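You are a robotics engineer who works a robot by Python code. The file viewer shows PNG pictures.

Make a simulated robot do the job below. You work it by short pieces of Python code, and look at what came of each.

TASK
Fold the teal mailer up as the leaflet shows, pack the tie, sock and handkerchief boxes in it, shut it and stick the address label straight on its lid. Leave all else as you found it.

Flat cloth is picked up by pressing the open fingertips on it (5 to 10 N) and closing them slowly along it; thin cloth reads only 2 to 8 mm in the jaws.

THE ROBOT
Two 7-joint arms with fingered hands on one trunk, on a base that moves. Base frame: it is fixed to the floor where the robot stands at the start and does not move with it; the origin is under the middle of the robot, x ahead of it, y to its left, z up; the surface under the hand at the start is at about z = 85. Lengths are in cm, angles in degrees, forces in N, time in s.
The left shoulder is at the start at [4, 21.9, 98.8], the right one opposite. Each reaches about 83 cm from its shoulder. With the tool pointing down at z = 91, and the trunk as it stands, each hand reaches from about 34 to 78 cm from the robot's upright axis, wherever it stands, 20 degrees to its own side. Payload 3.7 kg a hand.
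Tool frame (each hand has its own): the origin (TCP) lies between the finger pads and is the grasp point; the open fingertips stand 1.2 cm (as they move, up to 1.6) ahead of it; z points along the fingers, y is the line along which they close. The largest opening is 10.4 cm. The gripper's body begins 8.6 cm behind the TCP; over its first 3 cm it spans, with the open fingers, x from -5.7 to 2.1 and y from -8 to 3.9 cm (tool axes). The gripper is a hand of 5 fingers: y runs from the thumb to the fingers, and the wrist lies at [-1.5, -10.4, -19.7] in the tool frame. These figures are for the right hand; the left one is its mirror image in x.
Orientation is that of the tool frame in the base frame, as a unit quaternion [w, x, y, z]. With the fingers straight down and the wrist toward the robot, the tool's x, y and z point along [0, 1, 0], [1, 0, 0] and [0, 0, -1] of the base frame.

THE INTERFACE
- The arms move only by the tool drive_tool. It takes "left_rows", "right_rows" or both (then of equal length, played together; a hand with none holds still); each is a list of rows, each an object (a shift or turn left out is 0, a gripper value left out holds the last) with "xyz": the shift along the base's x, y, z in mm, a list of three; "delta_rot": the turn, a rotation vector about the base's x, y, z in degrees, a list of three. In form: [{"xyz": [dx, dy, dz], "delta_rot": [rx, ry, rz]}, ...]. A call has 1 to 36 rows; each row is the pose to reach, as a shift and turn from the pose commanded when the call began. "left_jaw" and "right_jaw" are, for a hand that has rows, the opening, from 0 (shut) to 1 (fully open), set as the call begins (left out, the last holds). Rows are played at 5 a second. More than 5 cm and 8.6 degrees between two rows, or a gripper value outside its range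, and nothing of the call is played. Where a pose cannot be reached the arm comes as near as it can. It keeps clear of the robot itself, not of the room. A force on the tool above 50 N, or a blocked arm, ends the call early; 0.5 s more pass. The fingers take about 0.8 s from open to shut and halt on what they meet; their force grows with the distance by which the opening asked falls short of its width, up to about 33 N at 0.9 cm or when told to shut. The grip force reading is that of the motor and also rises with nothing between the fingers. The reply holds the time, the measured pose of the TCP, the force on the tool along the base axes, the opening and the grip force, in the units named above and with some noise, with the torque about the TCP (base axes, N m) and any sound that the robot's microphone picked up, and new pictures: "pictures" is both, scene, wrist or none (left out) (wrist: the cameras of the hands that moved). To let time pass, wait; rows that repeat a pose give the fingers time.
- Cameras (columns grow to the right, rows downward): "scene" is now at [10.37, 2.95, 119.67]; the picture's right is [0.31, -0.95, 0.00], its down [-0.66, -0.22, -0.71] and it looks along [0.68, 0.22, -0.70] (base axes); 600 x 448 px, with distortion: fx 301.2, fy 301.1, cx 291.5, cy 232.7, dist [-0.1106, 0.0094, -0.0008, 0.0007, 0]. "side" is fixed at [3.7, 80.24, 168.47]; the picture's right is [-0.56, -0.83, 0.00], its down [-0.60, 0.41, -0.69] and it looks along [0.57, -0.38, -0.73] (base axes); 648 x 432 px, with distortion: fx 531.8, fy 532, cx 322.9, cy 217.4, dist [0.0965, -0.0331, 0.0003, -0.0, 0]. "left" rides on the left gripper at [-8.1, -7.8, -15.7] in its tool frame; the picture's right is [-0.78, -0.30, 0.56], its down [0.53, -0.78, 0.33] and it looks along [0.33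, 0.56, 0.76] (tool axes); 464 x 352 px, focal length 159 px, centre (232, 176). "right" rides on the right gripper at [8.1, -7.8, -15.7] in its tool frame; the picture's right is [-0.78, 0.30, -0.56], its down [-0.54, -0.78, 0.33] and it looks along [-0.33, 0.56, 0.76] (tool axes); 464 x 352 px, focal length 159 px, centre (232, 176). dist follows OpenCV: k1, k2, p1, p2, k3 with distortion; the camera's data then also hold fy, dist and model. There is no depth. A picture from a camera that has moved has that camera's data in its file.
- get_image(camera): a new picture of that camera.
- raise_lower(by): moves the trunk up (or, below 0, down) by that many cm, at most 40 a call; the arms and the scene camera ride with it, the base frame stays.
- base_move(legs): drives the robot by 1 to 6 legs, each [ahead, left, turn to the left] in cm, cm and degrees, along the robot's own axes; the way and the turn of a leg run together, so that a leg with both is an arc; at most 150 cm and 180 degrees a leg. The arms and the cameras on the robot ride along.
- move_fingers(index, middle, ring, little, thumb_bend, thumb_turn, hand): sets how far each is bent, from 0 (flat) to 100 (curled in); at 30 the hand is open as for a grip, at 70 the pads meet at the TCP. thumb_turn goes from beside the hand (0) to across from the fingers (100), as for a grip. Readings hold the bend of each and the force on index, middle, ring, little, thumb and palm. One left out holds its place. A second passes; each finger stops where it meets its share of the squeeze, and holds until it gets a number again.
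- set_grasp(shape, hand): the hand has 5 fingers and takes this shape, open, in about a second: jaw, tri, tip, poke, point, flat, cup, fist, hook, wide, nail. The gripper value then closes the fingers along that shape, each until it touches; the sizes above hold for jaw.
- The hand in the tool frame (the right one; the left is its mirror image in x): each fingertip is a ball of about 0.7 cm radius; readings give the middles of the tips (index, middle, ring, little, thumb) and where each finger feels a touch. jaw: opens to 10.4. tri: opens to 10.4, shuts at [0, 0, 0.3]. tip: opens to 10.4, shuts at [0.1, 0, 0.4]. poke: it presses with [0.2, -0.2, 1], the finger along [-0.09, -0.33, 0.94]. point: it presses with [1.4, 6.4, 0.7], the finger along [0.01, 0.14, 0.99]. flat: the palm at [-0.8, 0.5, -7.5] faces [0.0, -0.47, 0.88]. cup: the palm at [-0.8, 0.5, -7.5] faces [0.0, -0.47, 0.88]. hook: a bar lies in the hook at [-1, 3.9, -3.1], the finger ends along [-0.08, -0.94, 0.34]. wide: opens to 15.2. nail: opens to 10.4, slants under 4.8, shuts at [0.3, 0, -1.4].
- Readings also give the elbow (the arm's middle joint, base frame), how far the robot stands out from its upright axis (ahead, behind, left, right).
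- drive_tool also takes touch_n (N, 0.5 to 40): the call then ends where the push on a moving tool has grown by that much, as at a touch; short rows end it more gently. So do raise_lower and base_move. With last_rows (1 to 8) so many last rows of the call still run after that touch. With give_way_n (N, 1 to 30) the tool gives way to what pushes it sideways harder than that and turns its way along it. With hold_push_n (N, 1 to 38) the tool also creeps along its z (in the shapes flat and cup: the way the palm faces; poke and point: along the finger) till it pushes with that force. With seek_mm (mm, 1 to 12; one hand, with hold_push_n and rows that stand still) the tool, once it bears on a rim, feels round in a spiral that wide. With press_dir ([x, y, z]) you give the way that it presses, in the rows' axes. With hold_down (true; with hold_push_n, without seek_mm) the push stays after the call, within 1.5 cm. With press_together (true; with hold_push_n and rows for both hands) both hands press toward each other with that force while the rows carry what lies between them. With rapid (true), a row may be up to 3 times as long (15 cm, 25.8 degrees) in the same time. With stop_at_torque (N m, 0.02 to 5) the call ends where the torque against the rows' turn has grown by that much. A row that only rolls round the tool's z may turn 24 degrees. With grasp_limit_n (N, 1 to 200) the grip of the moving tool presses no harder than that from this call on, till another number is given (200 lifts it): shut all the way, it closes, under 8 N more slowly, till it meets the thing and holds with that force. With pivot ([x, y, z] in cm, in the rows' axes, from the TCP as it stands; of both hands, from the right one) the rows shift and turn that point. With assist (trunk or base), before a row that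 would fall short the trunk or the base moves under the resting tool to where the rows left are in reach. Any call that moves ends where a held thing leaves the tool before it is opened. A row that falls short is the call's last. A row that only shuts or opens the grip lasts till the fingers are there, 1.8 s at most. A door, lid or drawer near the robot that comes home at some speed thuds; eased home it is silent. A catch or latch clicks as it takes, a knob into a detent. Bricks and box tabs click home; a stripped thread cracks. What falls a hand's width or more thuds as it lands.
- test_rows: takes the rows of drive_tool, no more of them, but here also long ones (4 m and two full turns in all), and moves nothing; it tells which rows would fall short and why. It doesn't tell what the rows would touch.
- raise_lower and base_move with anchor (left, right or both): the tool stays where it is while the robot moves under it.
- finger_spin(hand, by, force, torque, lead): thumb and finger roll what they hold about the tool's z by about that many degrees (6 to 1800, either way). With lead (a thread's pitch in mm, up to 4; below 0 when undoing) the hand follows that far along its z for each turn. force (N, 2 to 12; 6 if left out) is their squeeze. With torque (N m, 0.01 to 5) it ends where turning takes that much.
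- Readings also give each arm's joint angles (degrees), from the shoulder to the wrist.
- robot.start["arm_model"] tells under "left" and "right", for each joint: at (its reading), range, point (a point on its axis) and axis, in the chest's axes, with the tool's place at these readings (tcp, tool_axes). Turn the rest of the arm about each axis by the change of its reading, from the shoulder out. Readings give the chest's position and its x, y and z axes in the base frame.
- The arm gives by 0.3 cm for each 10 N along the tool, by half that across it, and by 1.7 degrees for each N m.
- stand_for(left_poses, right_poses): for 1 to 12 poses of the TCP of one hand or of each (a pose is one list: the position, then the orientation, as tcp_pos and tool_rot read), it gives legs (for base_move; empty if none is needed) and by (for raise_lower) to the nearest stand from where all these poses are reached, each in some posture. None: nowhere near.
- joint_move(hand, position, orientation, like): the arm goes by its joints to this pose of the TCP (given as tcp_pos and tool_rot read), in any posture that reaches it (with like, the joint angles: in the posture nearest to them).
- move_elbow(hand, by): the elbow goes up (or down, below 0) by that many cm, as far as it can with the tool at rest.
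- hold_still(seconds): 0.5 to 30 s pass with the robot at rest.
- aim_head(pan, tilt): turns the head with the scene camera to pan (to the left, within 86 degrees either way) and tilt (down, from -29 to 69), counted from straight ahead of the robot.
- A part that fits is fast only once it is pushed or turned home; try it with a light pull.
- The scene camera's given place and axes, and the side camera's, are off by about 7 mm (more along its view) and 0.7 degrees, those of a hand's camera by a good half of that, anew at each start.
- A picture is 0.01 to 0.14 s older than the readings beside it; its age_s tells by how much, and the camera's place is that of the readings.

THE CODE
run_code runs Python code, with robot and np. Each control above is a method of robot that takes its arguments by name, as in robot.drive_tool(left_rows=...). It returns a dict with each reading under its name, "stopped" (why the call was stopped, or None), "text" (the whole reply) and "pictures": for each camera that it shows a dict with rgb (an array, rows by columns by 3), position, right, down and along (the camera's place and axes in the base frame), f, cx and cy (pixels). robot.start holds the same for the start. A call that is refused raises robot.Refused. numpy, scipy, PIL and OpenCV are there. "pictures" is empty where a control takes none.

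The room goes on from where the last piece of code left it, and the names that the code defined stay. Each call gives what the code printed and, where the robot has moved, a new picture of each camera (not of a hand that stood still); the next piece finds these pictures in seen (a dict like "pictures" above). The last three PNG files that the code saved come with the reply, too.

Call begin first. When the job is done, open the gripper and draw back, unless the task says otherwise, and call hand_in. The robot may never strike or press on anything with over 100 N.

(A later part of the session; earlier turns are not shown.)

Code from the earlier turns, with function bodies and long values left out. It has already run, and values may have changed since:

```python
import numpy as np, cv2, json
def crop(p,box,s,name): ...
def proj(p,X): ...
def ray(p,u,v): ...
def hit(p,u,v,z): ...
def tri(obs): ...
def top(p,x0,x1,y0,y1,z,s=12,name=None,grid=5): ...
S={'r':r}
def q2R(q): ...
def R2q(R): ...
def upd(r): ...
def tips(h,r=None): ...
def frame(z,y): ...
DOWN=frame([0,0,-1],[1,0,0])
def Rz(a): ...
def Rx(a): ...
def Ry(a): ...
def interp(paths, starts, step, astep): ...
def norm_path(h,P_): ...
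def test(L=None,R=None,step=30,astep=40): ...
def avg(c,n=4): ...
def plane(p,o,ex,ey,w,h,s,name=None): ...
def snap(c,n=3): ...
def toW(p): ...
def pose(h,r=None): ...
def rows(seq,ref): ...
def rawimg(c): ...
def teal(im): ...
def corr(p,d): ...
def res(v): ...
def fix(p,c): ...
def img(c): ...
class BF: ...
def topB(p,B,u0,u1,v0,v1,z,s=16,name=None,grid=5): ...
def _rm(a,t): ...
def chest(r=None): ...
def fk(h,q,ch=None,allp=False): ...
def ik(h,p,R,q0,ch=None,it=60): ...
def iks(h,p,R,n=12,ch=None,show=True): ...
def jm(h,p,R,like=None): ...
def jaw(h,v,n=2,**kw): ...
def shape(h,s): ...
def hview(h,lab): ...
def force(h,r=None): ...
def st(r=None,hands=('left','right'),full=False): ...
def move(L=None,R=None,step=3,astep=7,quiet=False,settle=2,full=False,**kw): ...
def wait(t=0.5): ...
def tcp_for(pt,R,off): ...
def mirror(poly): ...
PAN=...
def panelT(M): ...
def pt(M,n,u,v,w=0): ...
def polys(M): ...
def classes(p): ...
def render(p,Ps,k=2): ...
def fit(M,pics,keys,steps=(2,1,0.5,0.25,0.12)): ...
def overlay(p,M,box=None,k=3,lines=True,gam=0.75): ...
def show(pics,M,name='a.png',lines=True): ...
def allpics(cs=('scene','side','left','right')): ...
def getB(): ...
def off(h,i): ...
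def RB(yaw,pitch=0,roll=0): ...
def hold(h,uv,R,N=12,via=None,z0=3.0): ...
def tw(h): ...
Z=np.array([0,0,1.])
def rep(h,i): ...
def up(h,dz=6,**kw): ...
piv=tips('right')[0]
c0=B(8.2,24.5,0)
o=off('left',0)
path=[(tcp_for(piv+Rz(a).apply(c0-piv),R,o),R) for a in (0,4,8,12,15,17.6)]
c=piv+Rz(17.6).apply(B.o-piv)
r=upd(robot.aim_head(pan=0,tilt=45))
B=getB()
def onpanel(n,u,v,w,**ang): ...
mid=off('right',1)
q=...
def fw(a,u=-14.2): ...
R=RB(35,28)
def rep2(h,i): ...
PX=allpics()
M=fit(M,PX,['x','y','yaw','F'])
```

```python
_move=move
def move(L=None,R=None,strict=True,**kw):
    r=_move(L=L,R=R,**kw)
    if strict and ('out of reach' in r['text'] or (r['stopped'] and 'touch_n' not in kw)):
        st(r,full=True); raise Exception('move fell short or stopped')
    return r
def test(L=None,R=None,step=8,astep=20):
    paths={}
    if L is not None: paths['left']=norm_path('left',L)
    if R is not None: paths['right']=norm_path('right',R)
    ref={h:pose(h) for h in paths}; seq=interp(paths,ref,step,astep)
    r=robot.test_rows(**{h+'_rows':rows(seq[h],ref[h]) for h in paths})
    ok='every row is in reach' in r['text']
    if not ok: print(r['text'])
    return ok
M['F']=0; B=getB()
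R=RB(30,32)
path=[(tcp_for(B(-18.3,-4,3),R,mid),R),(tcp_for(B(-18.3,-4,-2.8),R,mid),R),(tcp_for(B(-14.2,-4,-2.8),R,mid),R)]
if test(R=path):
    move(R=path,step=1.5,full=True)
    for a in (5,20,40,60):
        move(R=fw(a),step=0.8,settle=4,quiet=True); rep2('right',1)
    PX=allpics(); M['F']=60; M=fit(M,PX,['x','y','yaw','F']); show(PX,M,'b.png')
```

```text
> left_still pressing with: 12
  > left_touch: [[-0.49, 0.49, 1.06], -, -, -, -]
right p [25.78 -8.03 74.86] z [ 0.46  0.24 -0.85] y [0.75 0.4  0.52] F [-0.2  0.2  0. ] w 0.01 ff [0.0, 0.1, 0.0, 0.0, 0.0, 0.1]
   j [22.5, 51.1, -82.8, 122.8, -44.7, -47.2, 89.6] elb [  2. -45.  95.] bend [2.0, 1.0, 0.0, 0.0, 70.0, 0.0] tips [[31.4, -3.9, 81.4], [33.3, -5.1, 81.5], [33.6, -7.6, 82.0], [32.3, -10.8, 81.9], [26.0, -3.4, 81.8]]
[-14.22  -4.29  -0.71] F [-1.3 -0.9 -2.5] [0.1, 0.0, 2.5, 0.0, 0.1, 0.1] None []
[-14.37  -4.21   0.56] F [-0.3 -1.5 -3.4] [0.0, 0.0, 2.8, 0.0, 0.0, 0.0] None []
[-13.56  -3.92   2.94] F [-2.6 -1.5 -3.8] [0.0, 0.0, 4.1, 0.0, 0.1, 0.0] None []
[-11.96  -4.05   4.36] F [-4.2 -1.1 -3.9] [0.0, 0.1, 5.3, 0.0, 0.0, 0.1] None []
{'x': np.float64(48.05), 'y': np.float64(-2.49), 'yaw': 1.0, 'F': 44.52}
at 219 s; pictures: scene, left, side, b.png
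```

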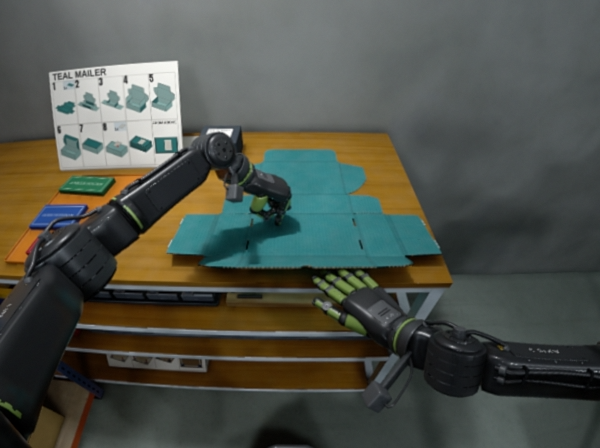

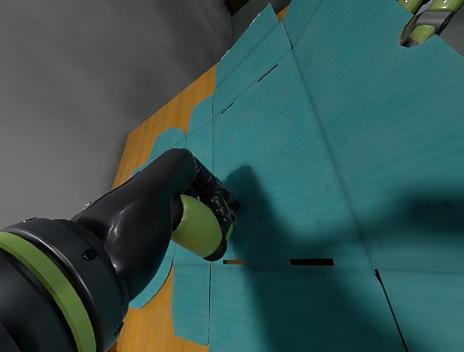

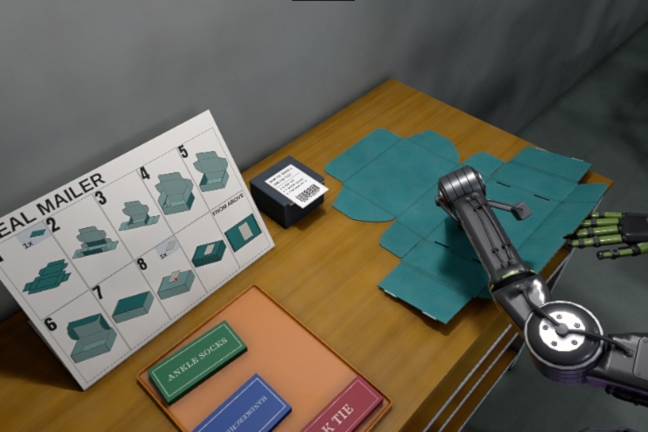

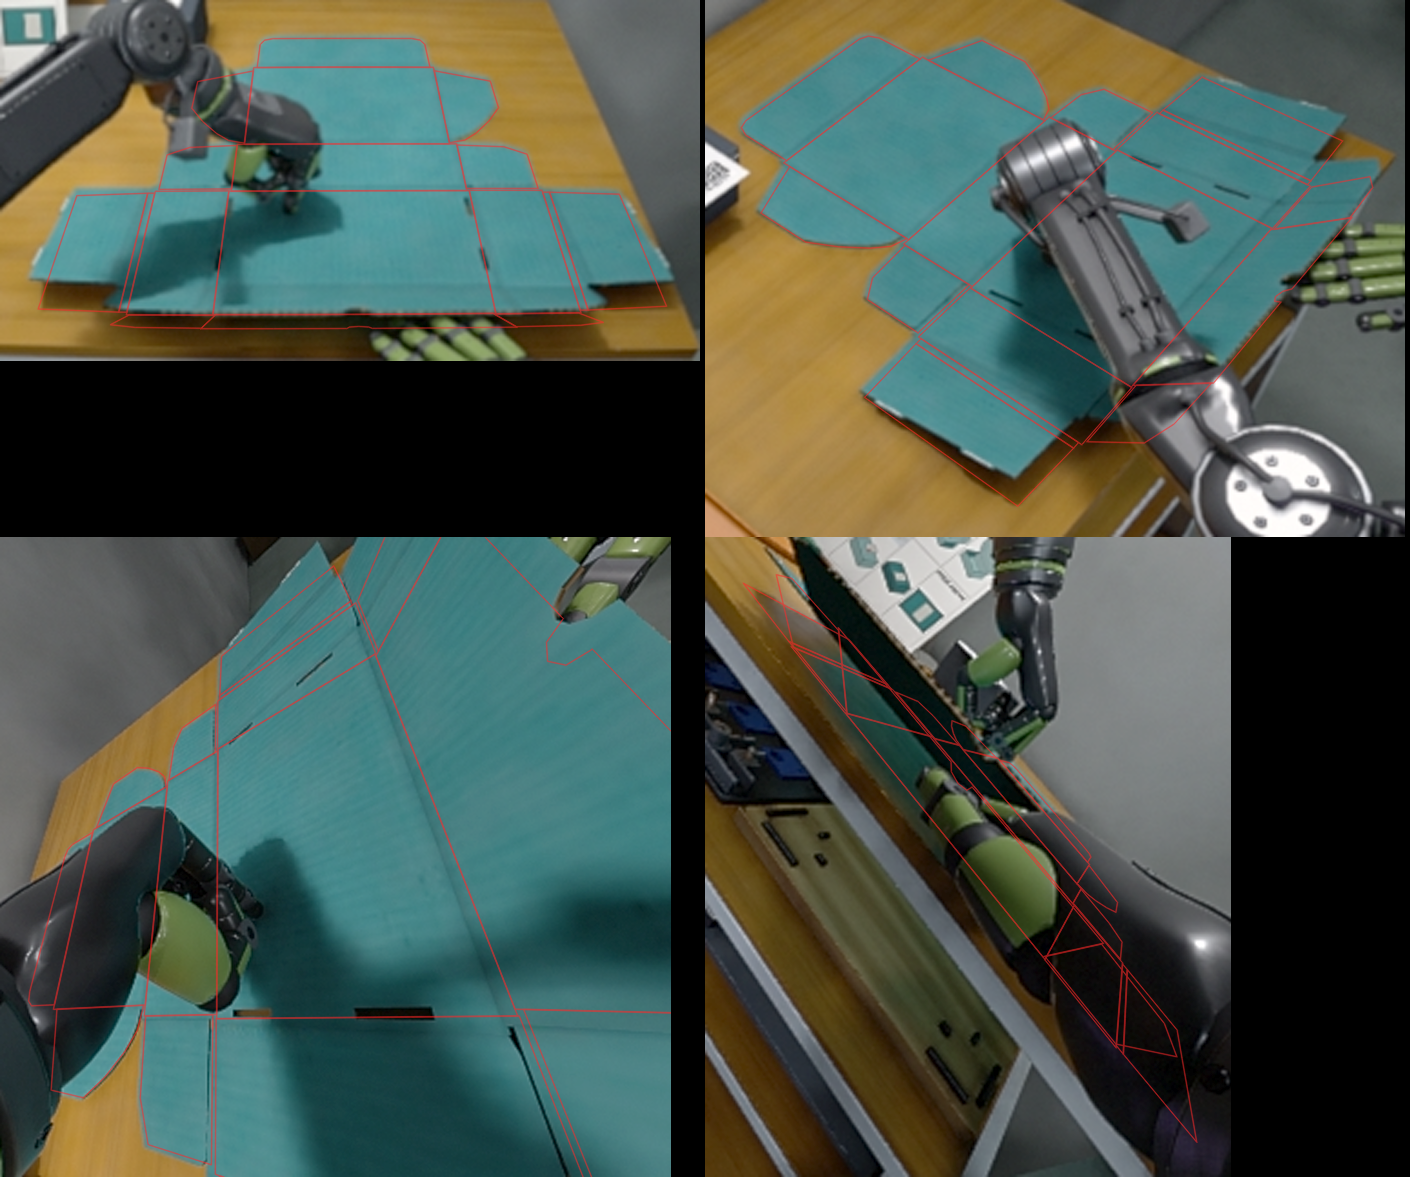

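```python
move(R=[fw(40),fw(15),(tcp_for(B(-16,-4,-2),RB(30,32),mid),RB(30,32))],step=1,quiet=True)
up('left',5); shape('left','jaw'); jaw('left',0,6)
PX=allpics(); M.update(F=15); M=fit(M,PX,['x','y','yaw','F']); B=getB()
print(S['r']['left_fingertips'])
hold('left',(0.5,0),RB(-75),N=20)
PX=allpics(); M=fit(M,PX,['x','y','yaw','F']); show(PX,M,'b.png')
```

```text
{'x': np.float64(48.11), 'y': np.float64(-2.33), 'yaw': 1.8, 'F': 11}
[[-0.51, 0.43, 0.47], [0.77, 0.36, 0.26], [2.71, 0.42, -0.04], [4.29, 0.58, -1.17], [-0.06, 0.13, 0.06]]
  > left_still pressing with: 20
left p [48.99 -1.95 86.53] z [ 0.01 -0.02 -1.  ] y [ 0.29 -0.96  0.02] F [ 0.2  1.3 16.6] w 0.0 ff [0.1, 0.1, 0.0, 0.0, 0.1, 0.0]
   j [70.2, 11.3, -67.5, 56.2, 85.7, -62.3, -37.8] elb [ 24.  26. 105.] bend [70.0, 71.0, 71.0, 71.0, 73.0, 100.0] tips [[48.4, -2.4, 86.2], [49.8, -2.1, 86.3], [51.7, -1.6, 86.6], [53.3, -1.2, 87.7], [49.1, -2.0, 86.5]]
{'x': np.float64(48.21), 'y': np.float64(-2.38), 'yaw': 1.8, 'F': 10.0}
at 235 s; pictures: scene, right, left, side, b.png
```

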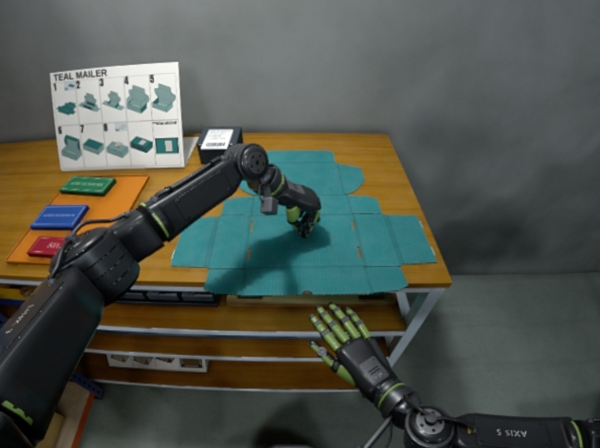

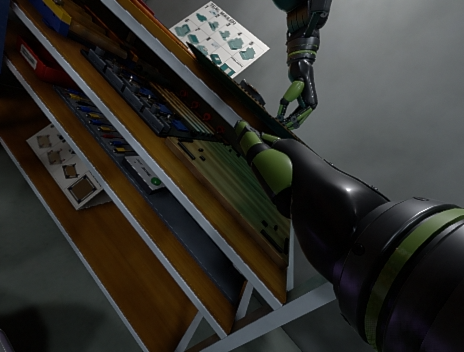

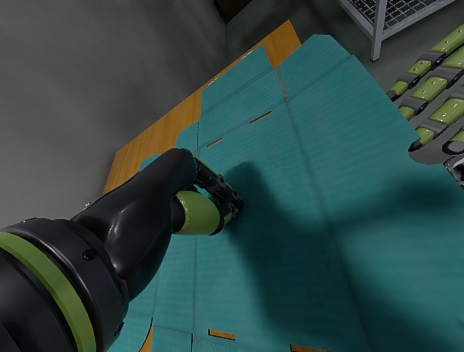

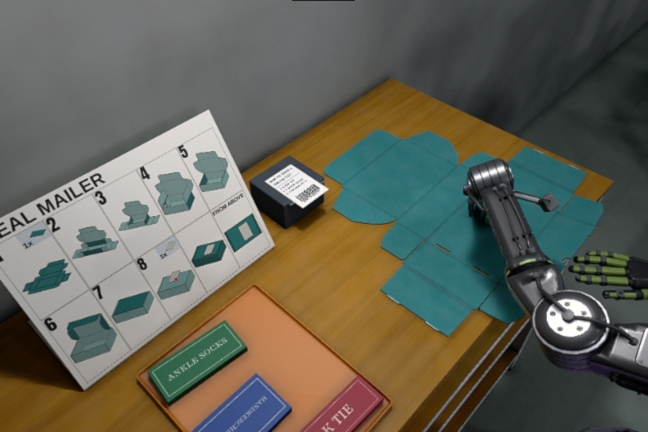

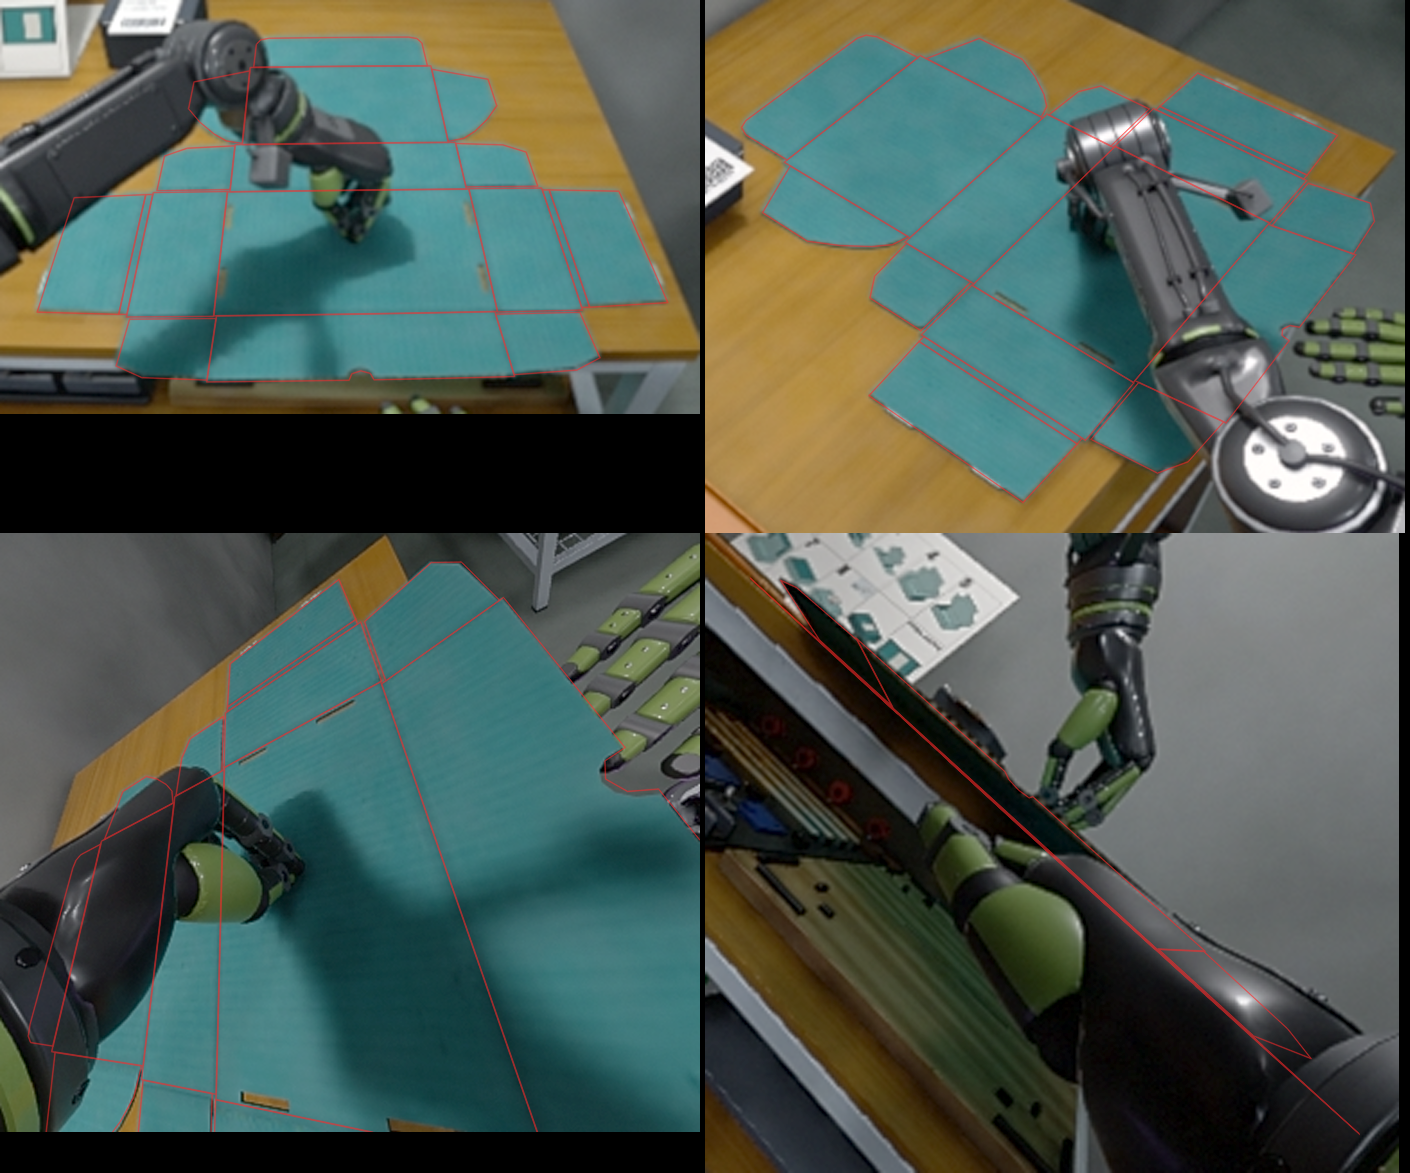

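```python
B=getB(); ring=np.array([-3.13,9.81,-2.36])
def fw(a,u=-14.3): 
    R=RB(28,np.interp(a,[0,60,135],[28,20,0])); return (tcp_for(onpanel('F',u,-3,-0.9,F=a),R,ring),R)
assert test(R=[fw(a) for a in (0,30,60,90,125)])
for a in (5,25,45,65,85,105,125):
    move(R=fw(a),step=0.8,settle=4,quiet=True); rep2('right',2)
PX=allpics(); M['F']=120; M=fit(M,PX,['x','y','yaw','F']); show(PX,M,'a.png')
for a in (110,95,80,65):
    move(R=fw(a),step=0.8,settle=4,quiet=True); rep2('right',2)
PX=allpics(); M['F']=90; M=fit(M,PX,['x','y','yaw','F']); show(PX,M,'b.png')
```

```text
[-14.05  -3.25  -0.13] F [0.1 0.1 0. ] [0.0, 0.0, 0.0, 0.1, 0.0, 0.0] None []
[-14.25  -3.28   1.54] F [-0.2 -0.1 -3.3] [0.1, 0.0, 3.3, 0.1, 0.0, 0.0] None []
[-13.3   -3.22   3.45] F [-2.  -0.7 -5.3] [0.0, 0.1, 5.6, 0.0, 0.1, 0.0] None []
[-11.32  -2.99   6.3 ] F [-3.6 -0.  -3.1] [0.0, 0.0, 3.3, 0.1, 0.0, 0.0] None []
[-9.64 -2.86  6.73] F [-3.8  0.3  0.5] [0.0, 0.0, 3.2, 0.0, 0.0, 0.0] None []
[-7.6  -3.47  6.34] F [-3.7  0.6 -0.1] [0.0, 0.0, 3.5, 0.1, 0.0, 0.0] None []
[-5.27 -3.22  6.02] F [-4.5 -0.5  0.7] [0.0, 4.4, 0.0, 0.0, 0.0, 0.0] None []
{'x': np.float64(48.21), 'y': np.float64(-2.33), 'yaw': 1.8, 'F': 124.48}
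[-6.88 -3.11  5.97] F [-1.8 -0.3  1. ] [0.0, 0.3, 2.1, 0.0, 0.0, 0.0] None []
[-8.79 -3.04  6.32] F [-1.1  0.1  0.4] [0.0, 0.0, 0.8, 0.0, 0.0, 0.0] None []
[-9.87 -3.01  6.03] F [ 0.3 -0.   0. ] [0.0, 0.1, 0.0, 0.0, 0.0, 0.0] None []
[-11.56  -3.21   5.18] F [ 0.1  0.3 -0.2] [0.1, 0.0, 0.0, 0.1, 0.0, 0.0] None []
{'x': np.float64(48.31), 'y': np.float64(-2.33), 'yaw': 2.0, 'F': 87.0}
at 256 s; pictures: scene, right, side, a.png, b.png
```

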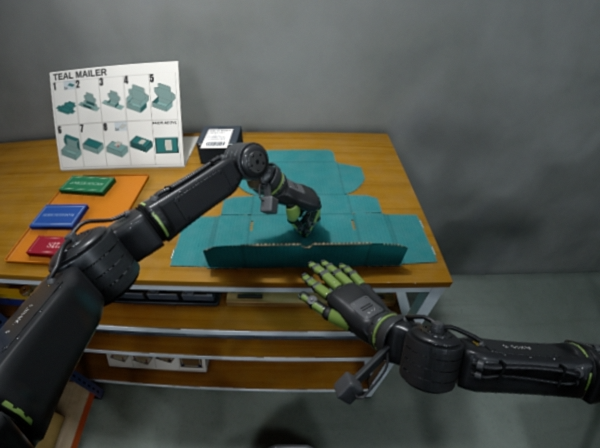

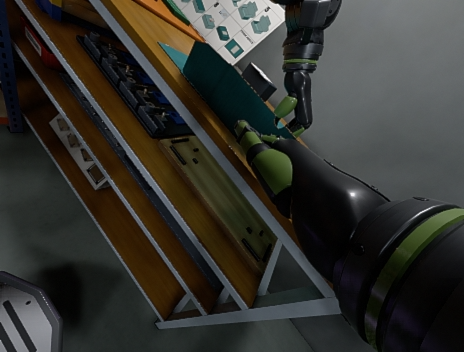

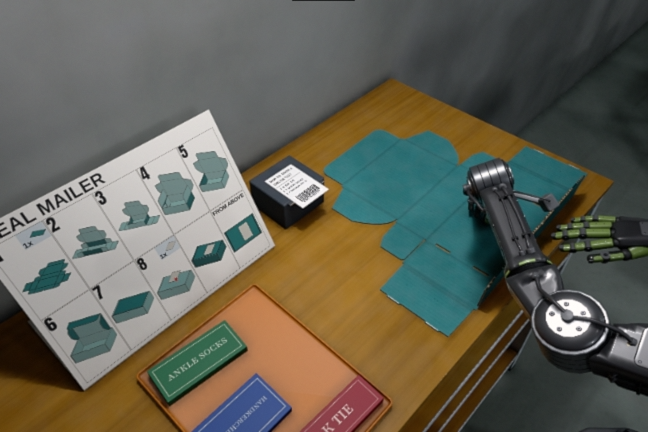

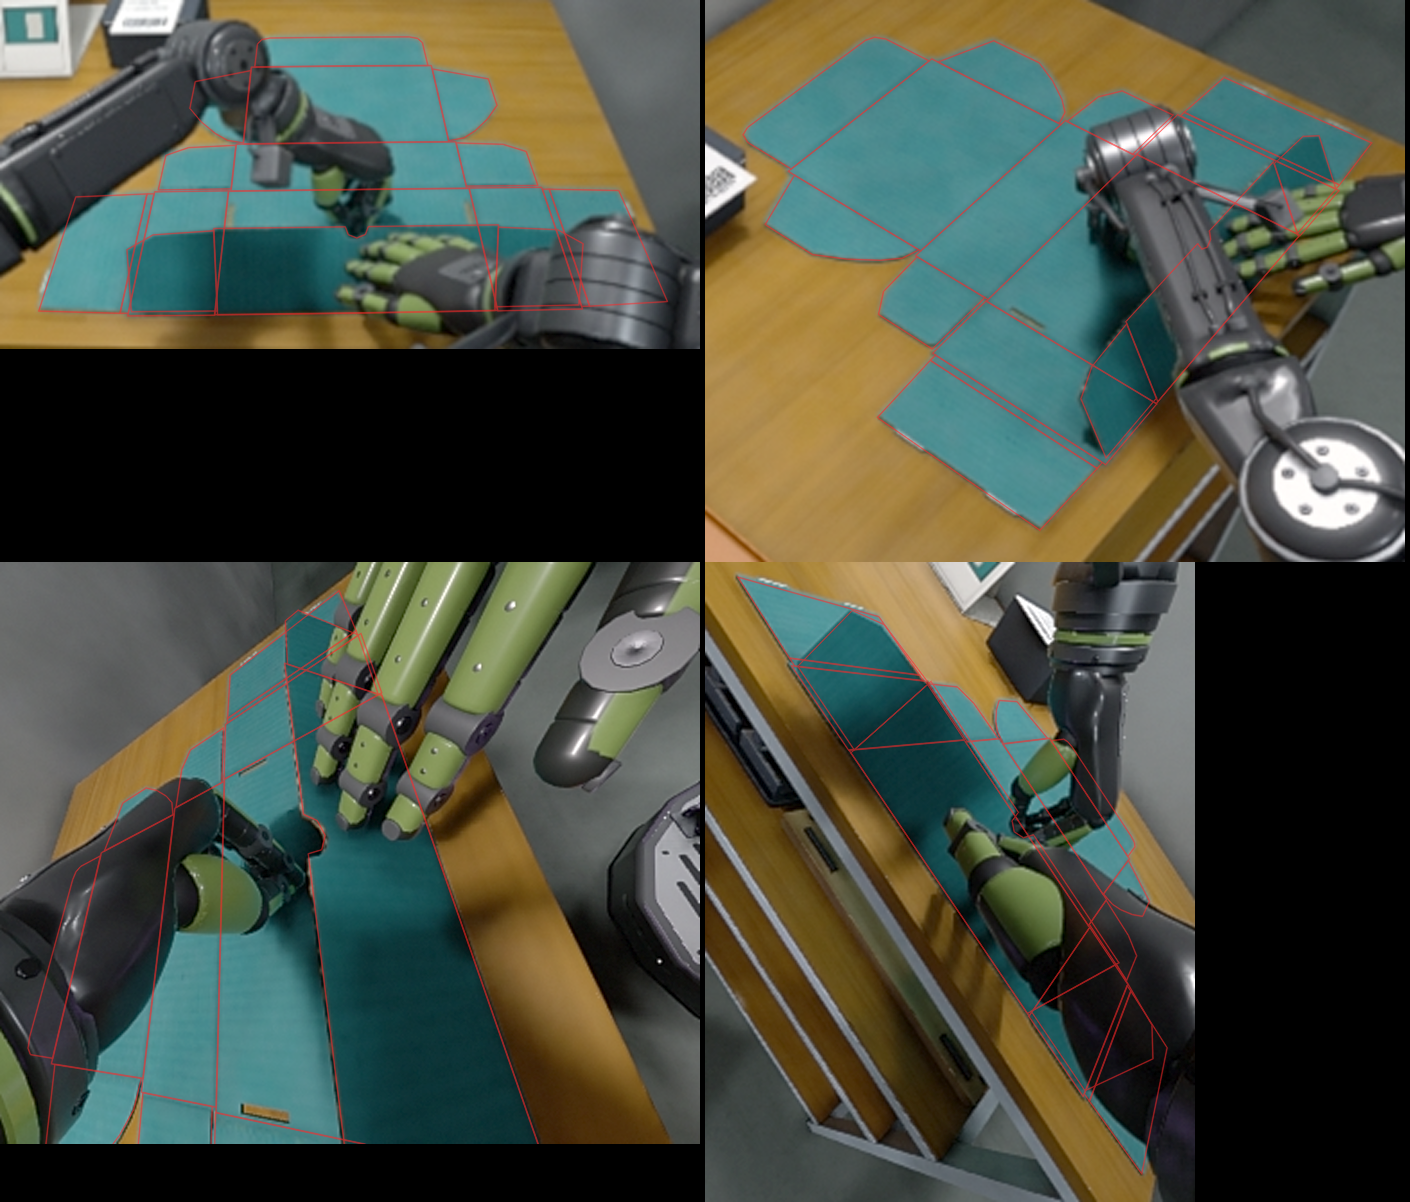

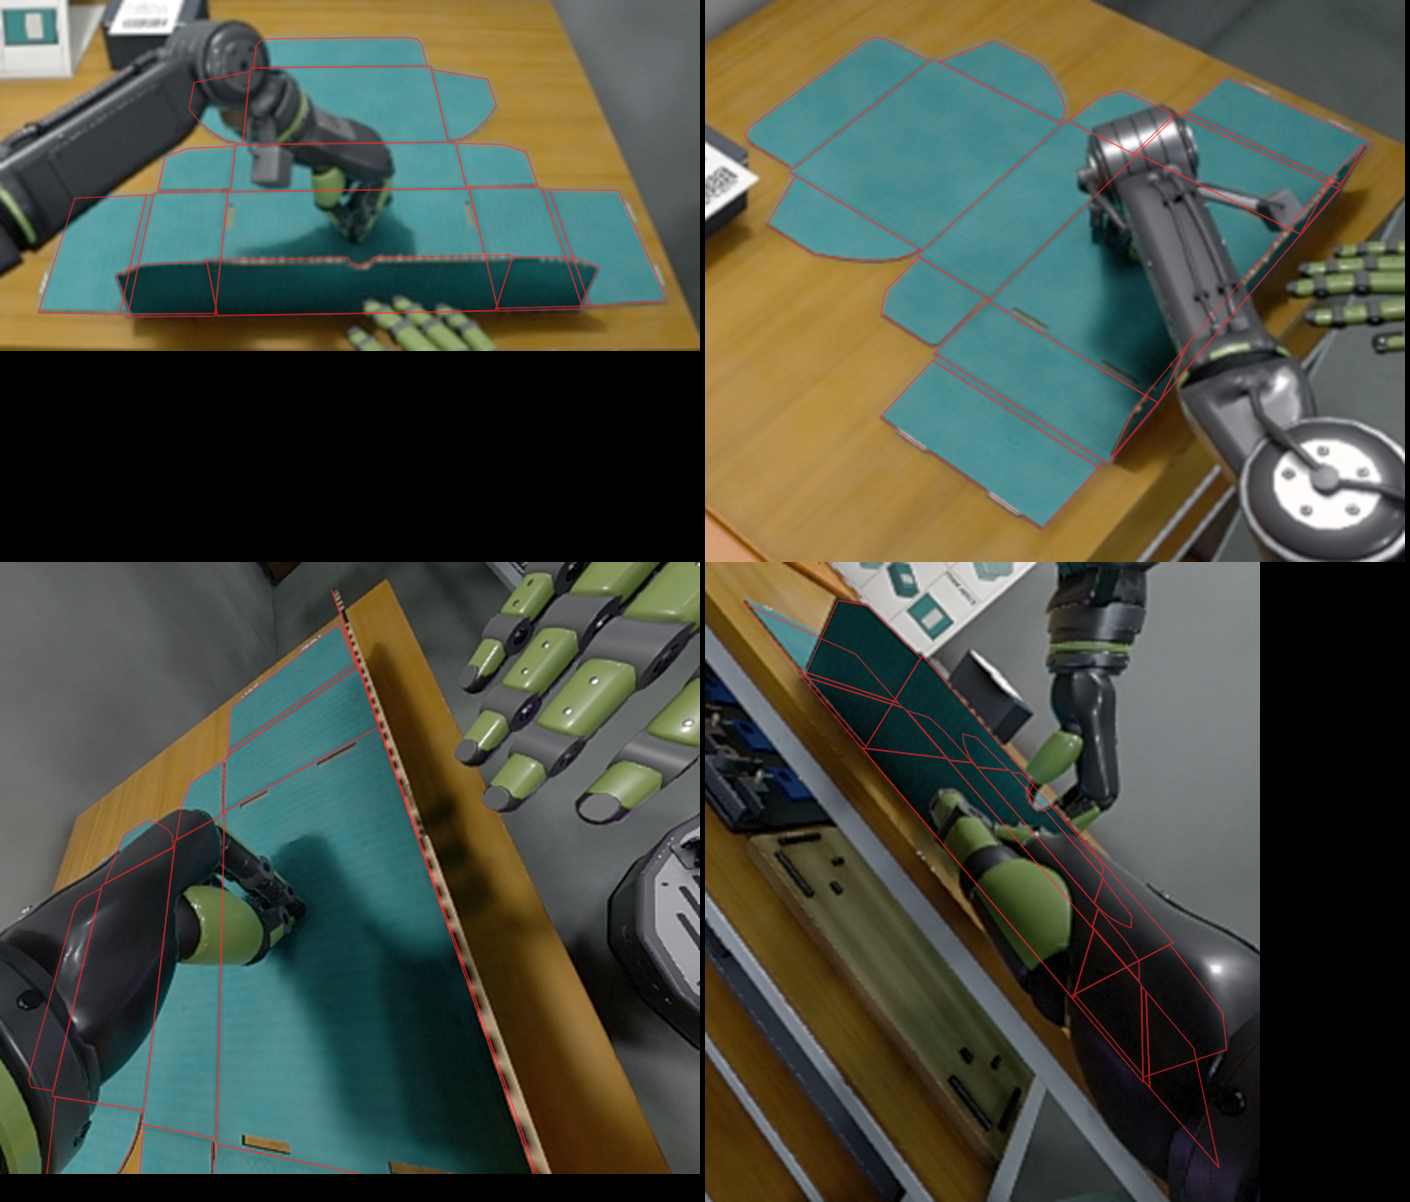

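```python
from scipy.optimize import brentq
def fchain(base,tip,L,side,cpl=0.75):
    # planar 3-link chain, bulging toward `side`
    d=np.array(tip)-base; D_=np.linalg.norm(d); e1=d/D_; e2=side-e1*(side@e1); e2/=np.linalg.norm(e2)
    def pts(a):
        ang=np.array([0,-a,-a-cpl*a]); return np.cumsum(np.c_[np.cos(ang),np.sin(ang)]*np.array(L)[:,None],0)
    a=0 if D_>=sum(L)-1e-3 else (brentq(lambda a:np.linalg.norm(pts(a)[-1])-D_,0,2.2) if np.linalg.norm(pts(2.2)[-1])<D_ else 2.2)
    P2=pts(a); t=-np.arctan2(P2[-1,1],P2[-1,0]); P2=P2@np.array([[np.cos(t),np.sin(t)],[-np.sin(t),np.cos(t)]])
    return [base]+[base+x*e1+y*e2 for x,y in P2[:2]]+[np.array(tip)]
def handmodel(h,ft=None):
    ft=np.array(S['r'][h+'_fingertips'] if ft is None else ft,float).copy(); sg=1 if h=='right' else -1; ft[:,0]*=sg
    C=[]
    def cap(a,b,r,n):
        a=np.array(a,float);b=np.array(b,float); k=max(2,int(np.linalg.norm(b-a)/(0.7*r))+1)
        for t in np.linspace(0,1,k): C.append((*(a+(b-a)*t),r,n))
    mcp=[(0.9,3.2,-8.2),(-1.1,3.5,-8.0),(-2.9,3.1,-8.2),(-4.6,2.4,-8.6)]
    for i in range(4):
        L=np.array([4.8,2.6,1.4])*[1,1.06,1.0,0.85][i]; b=np.array(mcp[i]); d=ft[i]-b
        ch=fchain(b,ft[i],L,np.array([0,d[2],-d[1]]))
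        for a,b2 in zip(ch,ch[1:]): cap(a,b2,0.8,i)
        cap(np.array(mcp[i])+[0,-0.5,-0.2],(-1.5+0.6*(mcp[i][0]+1.5),-4,-12),1.4,5)
    b=np.array([0.8,-3.0,-9.3]); d=ft[4]-b
    ch=fchain(b,ft[4],[4.6,3.3,2.3],np.array([0.3,-d[2],d[1]]),1.0)
    for a,b2,r in zip(ch,ch[1:],(1.4,0.9,0.8)): cap(a,b2,r,4)
    cap((-1.5,-5.6,-13.5),(-1.5,-8,-16.5),3.2,6); cap((-3,-10.4,-19.7),(0,-10.4,-19.7),4.2,6)
    cap((8.1,-8.2,-16.3),(8.6,-8.9,-17.3),2.0,7); cap((2,-8,-16),(8,-8.5,-17),0.9,7)
    C=np.array(C); C[:,0]*=sg; return C
PN=['index','middle','ring','little','thumb','palm','wrist','camera']
from matplotlib.path import Path as _P
def seg_d(P,poly):
    a=np.array(poly); b=np.roll(a,-1,0); ab=b-a
    t=np.clip(((P[:,None]-a)*ab).sum(-1)/(ab*ab).sum(-1),0,1); d=np.linalg.norm(P[:,None]-(a+t[...,None]*ab),axis=-1).min(1)
    d[_P(a).contains_points(P)]=0; return d
def clear(C,p,R,M_,lim=1.0,skip=()):
    X=R.apply(C[:,:3])+p; Ts=panelT(M_); out=[]
    for n,(_,_,_,poly) in PAN.items():
        if n in skip: continue
        Y=(X-Ts[n][1])@Ts[n][0]; d=np.hypot(seg_d(Y[:,:2],poly),Y[:,2])-C[:,3]-0.12
        for k in range(8):
            m=C[:,4]==k
            if d[m].min()<lim: out.append('%s/%s %.1f'%(PN[k],n,d[m].min()))
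    ont=(X[:,0]>36.4-C[:,3])&(X[:,1]>-33-C[:,3]); dz=np.where(ont,X[:,2]-85-C[:,3],9)
    if dz.min()<lim: out.append('%s/table %.1f'%(PN[int(C[dz.argmin(),4])],dz.min()))
    return out
print(clear(handmodel('left'),*pose('left'),M,2))
```

```text
Traceback (most recent call last):
  File "code33", line 30, in <module>
    from matplotlib.path import Path as _P
ModuleNotFoundError: No module named 'matplotlib'
at 256 s; pictures: none, as the robot has not moved
```

```python
def inpoly(P,a):
    b=np.roll(a,-1,0); x,y=P[:,0:1],P[:,1:2]
    with np.errstate(divide='ignore',invalid='ignore'):
        c=((a[:,1]>y)!=(b[:,1]>y))&(x<(b[:,0]-a[:,0])*(y-a[:,1])/(b[:,1]-a[:,1])+a[:,0])
    return c.sum(1)%2==1
def seg_d(P,poly):
    a=np.array(poly,float); b=np.roll(a,-1,0); ab=b-a
    t=np.clip(((P[:,None]-a)*ab).sum(-1)/(ab*ab).sum(-1),0,1); d=np.linalg.norm(P[:,None]-(a+t[...,None]*ab),axis=-1).min(1)
    d[inpoly(P,a)]=0; return d
def clear(C,p,R,M_,lim=1.0,skip=()):
    X=R.apply(C[:,:3])+p; Ts=panelT(M_); out=[]
    for n,(_,_,_,poly) in PAN.items():
        if n in skip: continue
        Y=(X-Ts[n][1])@Ts[n][0]; d=np.hypot(seg_d(Y[:,:2],poly),Y[:,2])-C[:,3]-0.12
        for k in range(8):
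            m=C[:,4]==k
            if d[m].min()<lim: out.append('%s/%s %.1f'%(PN[k],n,d[m].min()))
    ont=(X[:,0]>36.4-C[:,3])&(X[:,1]>-33-C[:,3]); dz=np.where(ont,X[:,2]-85-C[:,3],9)
    if dz.min()<lim: out.append('%s/table %.1f'%(PN[int(C[dz.argmin(),4])],dz.min()))
    return out
print(clear(handmodel('left'),*pose('left'),M,2))
B=getB()
p,R=pose('right'); move(R=[(p+[0,-12,5],R),([42,-38,98],Rz(30)*DOWN)],quiet=True)
up('left',12)
Rg=RB(0)
move(L=(B(-8.4,4,12),Rg),left_jaw=0.5,quiet=True,settle=4)
move(L=(B(-8.4,4,4.8),Rg),step=1.5,full=True)
jaw('left',0,6,grasp_limit_n=12); st(hands=('left',),full=True)
PX=allpics(); M=fit(M,PX,['x','y','yaw','F']); show(PX,M,'b.png')
```

```text
['index/base 0.1', 'middle/base 0.2', 'ring/base 0.5', 'little/base 1.7', 'thumb/base 0.4', 'index/table 0.4']
left p [39.85  1.51 89.77] z [-0.01 -0.   -1.  ] y [ 1.    0.03 -0.01] F [-0.   0.3  0. ] w 5.05 ff [0.0, 0.1, 0.0, 0.0, 0.0, 0.0]
   j [72.5, 20.9, -79.6, 104.9, 38.7, -92.1, 80.3] elb [ 23.  31. 106.] bend [50.0, 50.0, 50.0, 50.0, 50.0, 100.0] tips [[43.2, 1.0, 89.3], [43.1, 2.8, 89.4], [43.0, 4.3, 89.7], [43.3, 5.9, 90.9], [36.5, 1.3, 89.4]]
  > left_touch: [[-0.62, -0.03, 0.28], [1.04, -0.08, 0.46], [2.68, -0.16, -0.09], [4.28, -0.32, -1.2], [-0.06, -0.39, 0.26]]
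left p [39.84  1.48 89.79] z [-0.01 -0.01 -1.  ] y [ 1.    0.03 -0.01] F [-0.2 -0.1  0.1] w 0.14 ff [4.2, 4.2, 1.0, 0.7, 10.1, 0.0]
   j [72.5, 21.0, -79.6, 105.0, 38.7, -92.0, 80.2] elb [ 23.  31. 106.] bend [71.0, 71.0, 71.0, 72.0, 68.0, 100.0] tips [[40.4, 0.8, 89.4], [40.3, 2.6, 89.4], [40.2, 4.2, 89.8], [39.9, 5.8, 91.0], [39.0, 1.4, 89.6]]
{'x': np.float64(48.65), 'y': np.float64(-2.08), 'yaw': 3.5, 'F': 86.92}
at 269 s; pictures: scene, right, left, side, b.png
```

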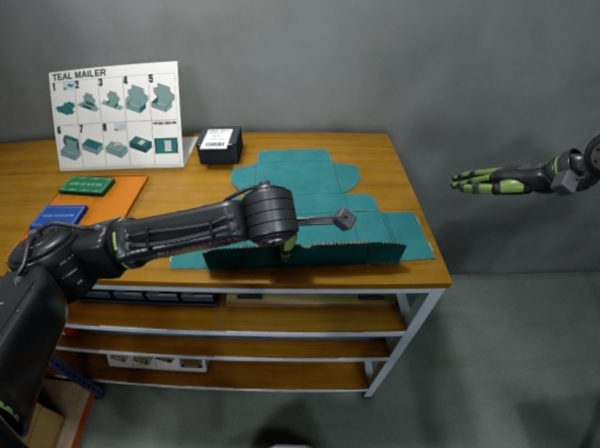

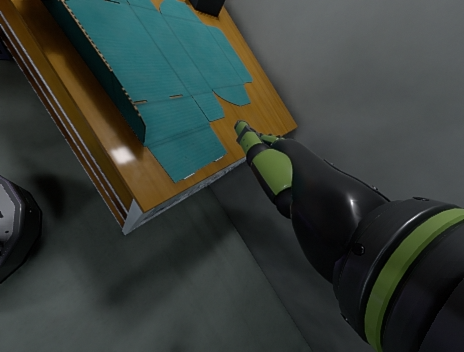

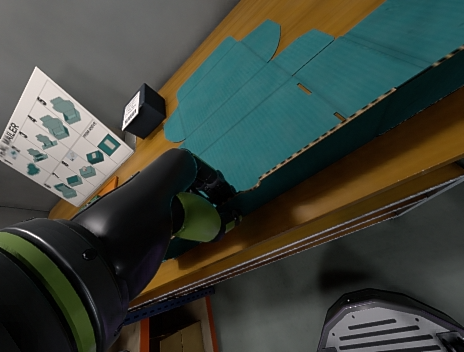

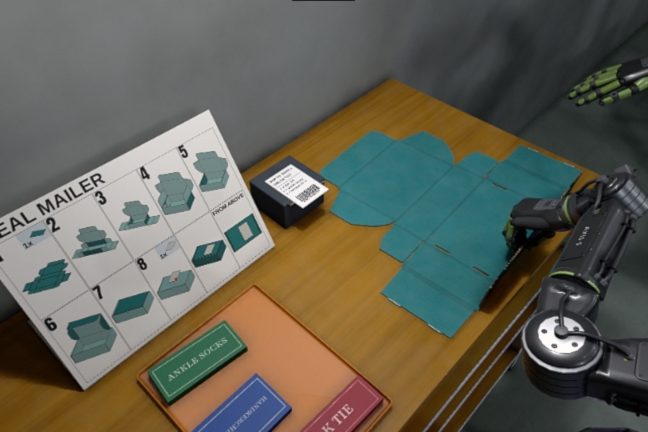

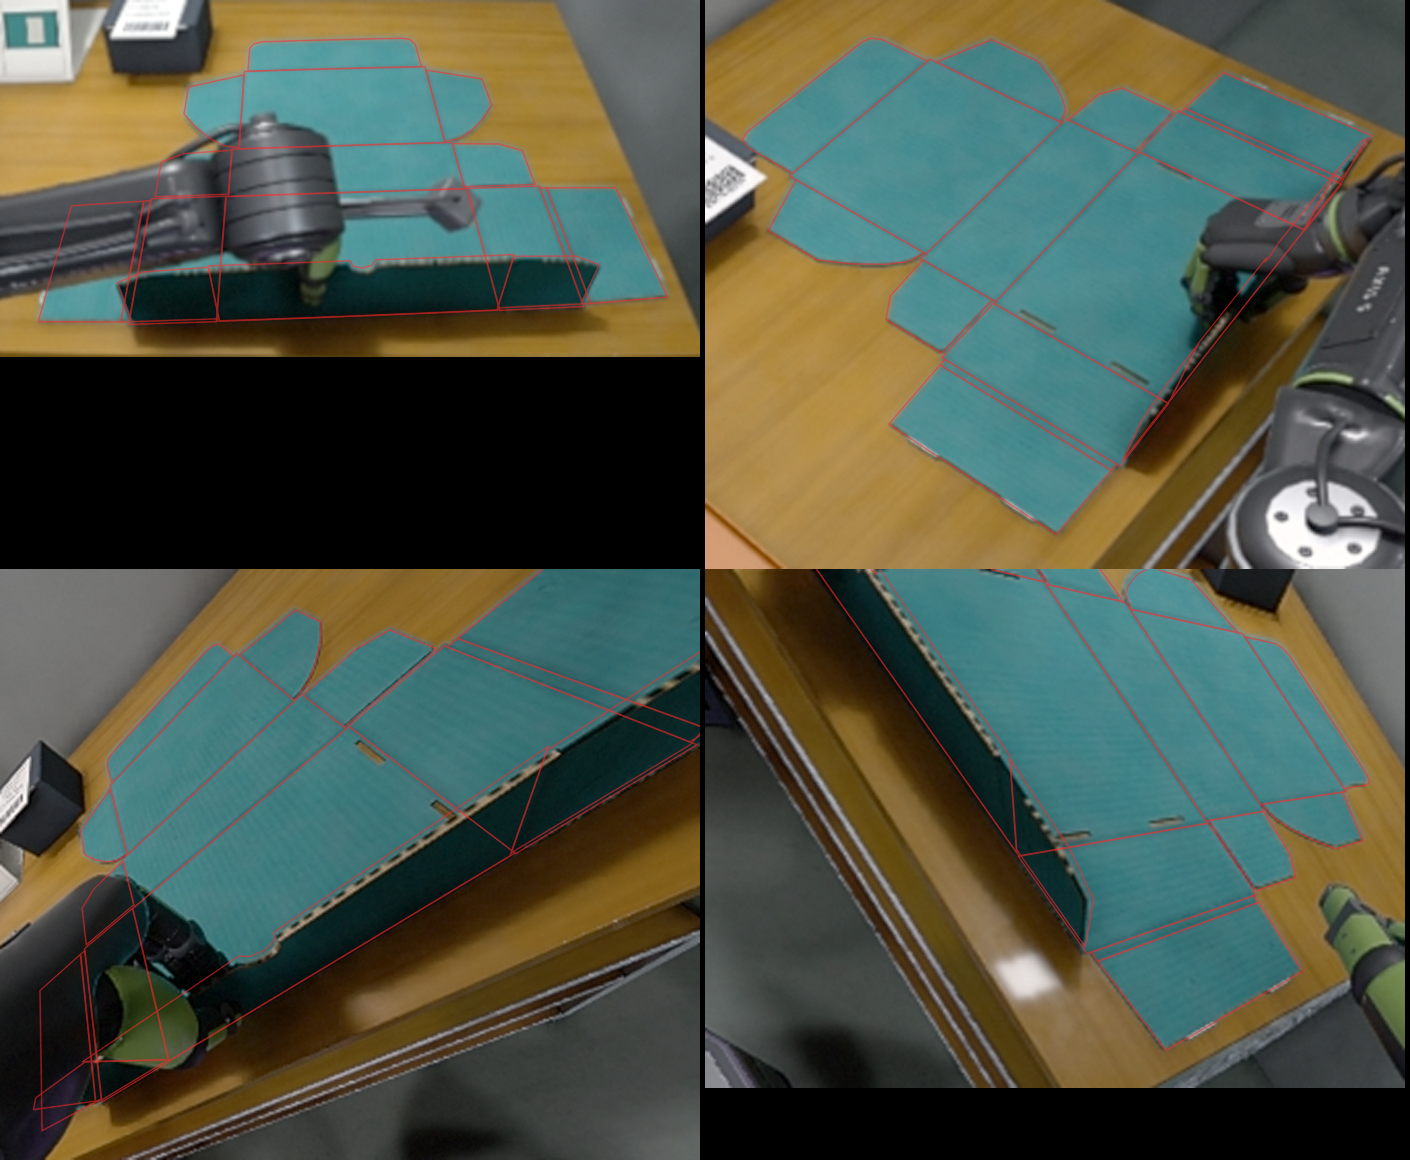

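```python
def carry(h,x,y,yaw,dz=0.15,n=6):
    B0=getB(); p,R=pose(h); loc=B0.inv(p); path=[]
    for t in np.linspace(0,1,n+1)[1:]:
        Bt=BF(M['x']+(x-M['x'])*t,M['y']+(y-M['y'])*t,M['yaw']+(yaw-M['yaw'])*t)
        path.append((Bt(loc)+Z*dz,Rz(Bt.yaw-B0.yaw)*R))
    path.append((path[-1][0]-Z*dz,path[-1][1]))
    k='L' if h=='left' else 'R'
    assert test(**{k:path})
    move(**{k:path},step=0.8,astep=1.5,full=True); M.update(x=x,y=y,yaw=yaw)
move(R=([40,-48,101],Rz(30)*DOWN),quiet=True)
carry('left',48.5,-13,-25)
jaw('left',0.45,4); up('left',9)
PX=allpics(); M=fit(M,PX,['x','y','yaw','F']); show(PX,M,'b.png')
```

```text
> left_touch: [[-0.68, 0.32, 0.35], [0.87, -0.46, 0.37], -, -, [0.26, -0.36, 0.24]]
left p [42.37 -5.73 89.74] z [-0.01 -0.   -1.  ] y [ 0.9  -0.44 -0.01] F [0.2 0.4 0. ] w 0.09 ff [9.4, 1.4, 0.1, 0.0, 10.7, 0.0]
   j [74.8, 15.0, -80.1, 91.8, 47.4, -71.7, 51.9] elb [ 24.  28. 107.] bend [70.0, 71.0, 71.0, 72.0, 68.0, 100.0] tips [[42.8, -6.5, 89.4], [43.0, -4.8, 89.4], [43.8, -3.5, 89.8], [44.5, -1.9, 90.9], [41.6, -5.4, 89.5]]
{'x': 50.75, 'y': -10.4, 'yaw': -3.6, 'F': 93.92}
at 280 s; pictures: scene, right, left, side, b.png
```

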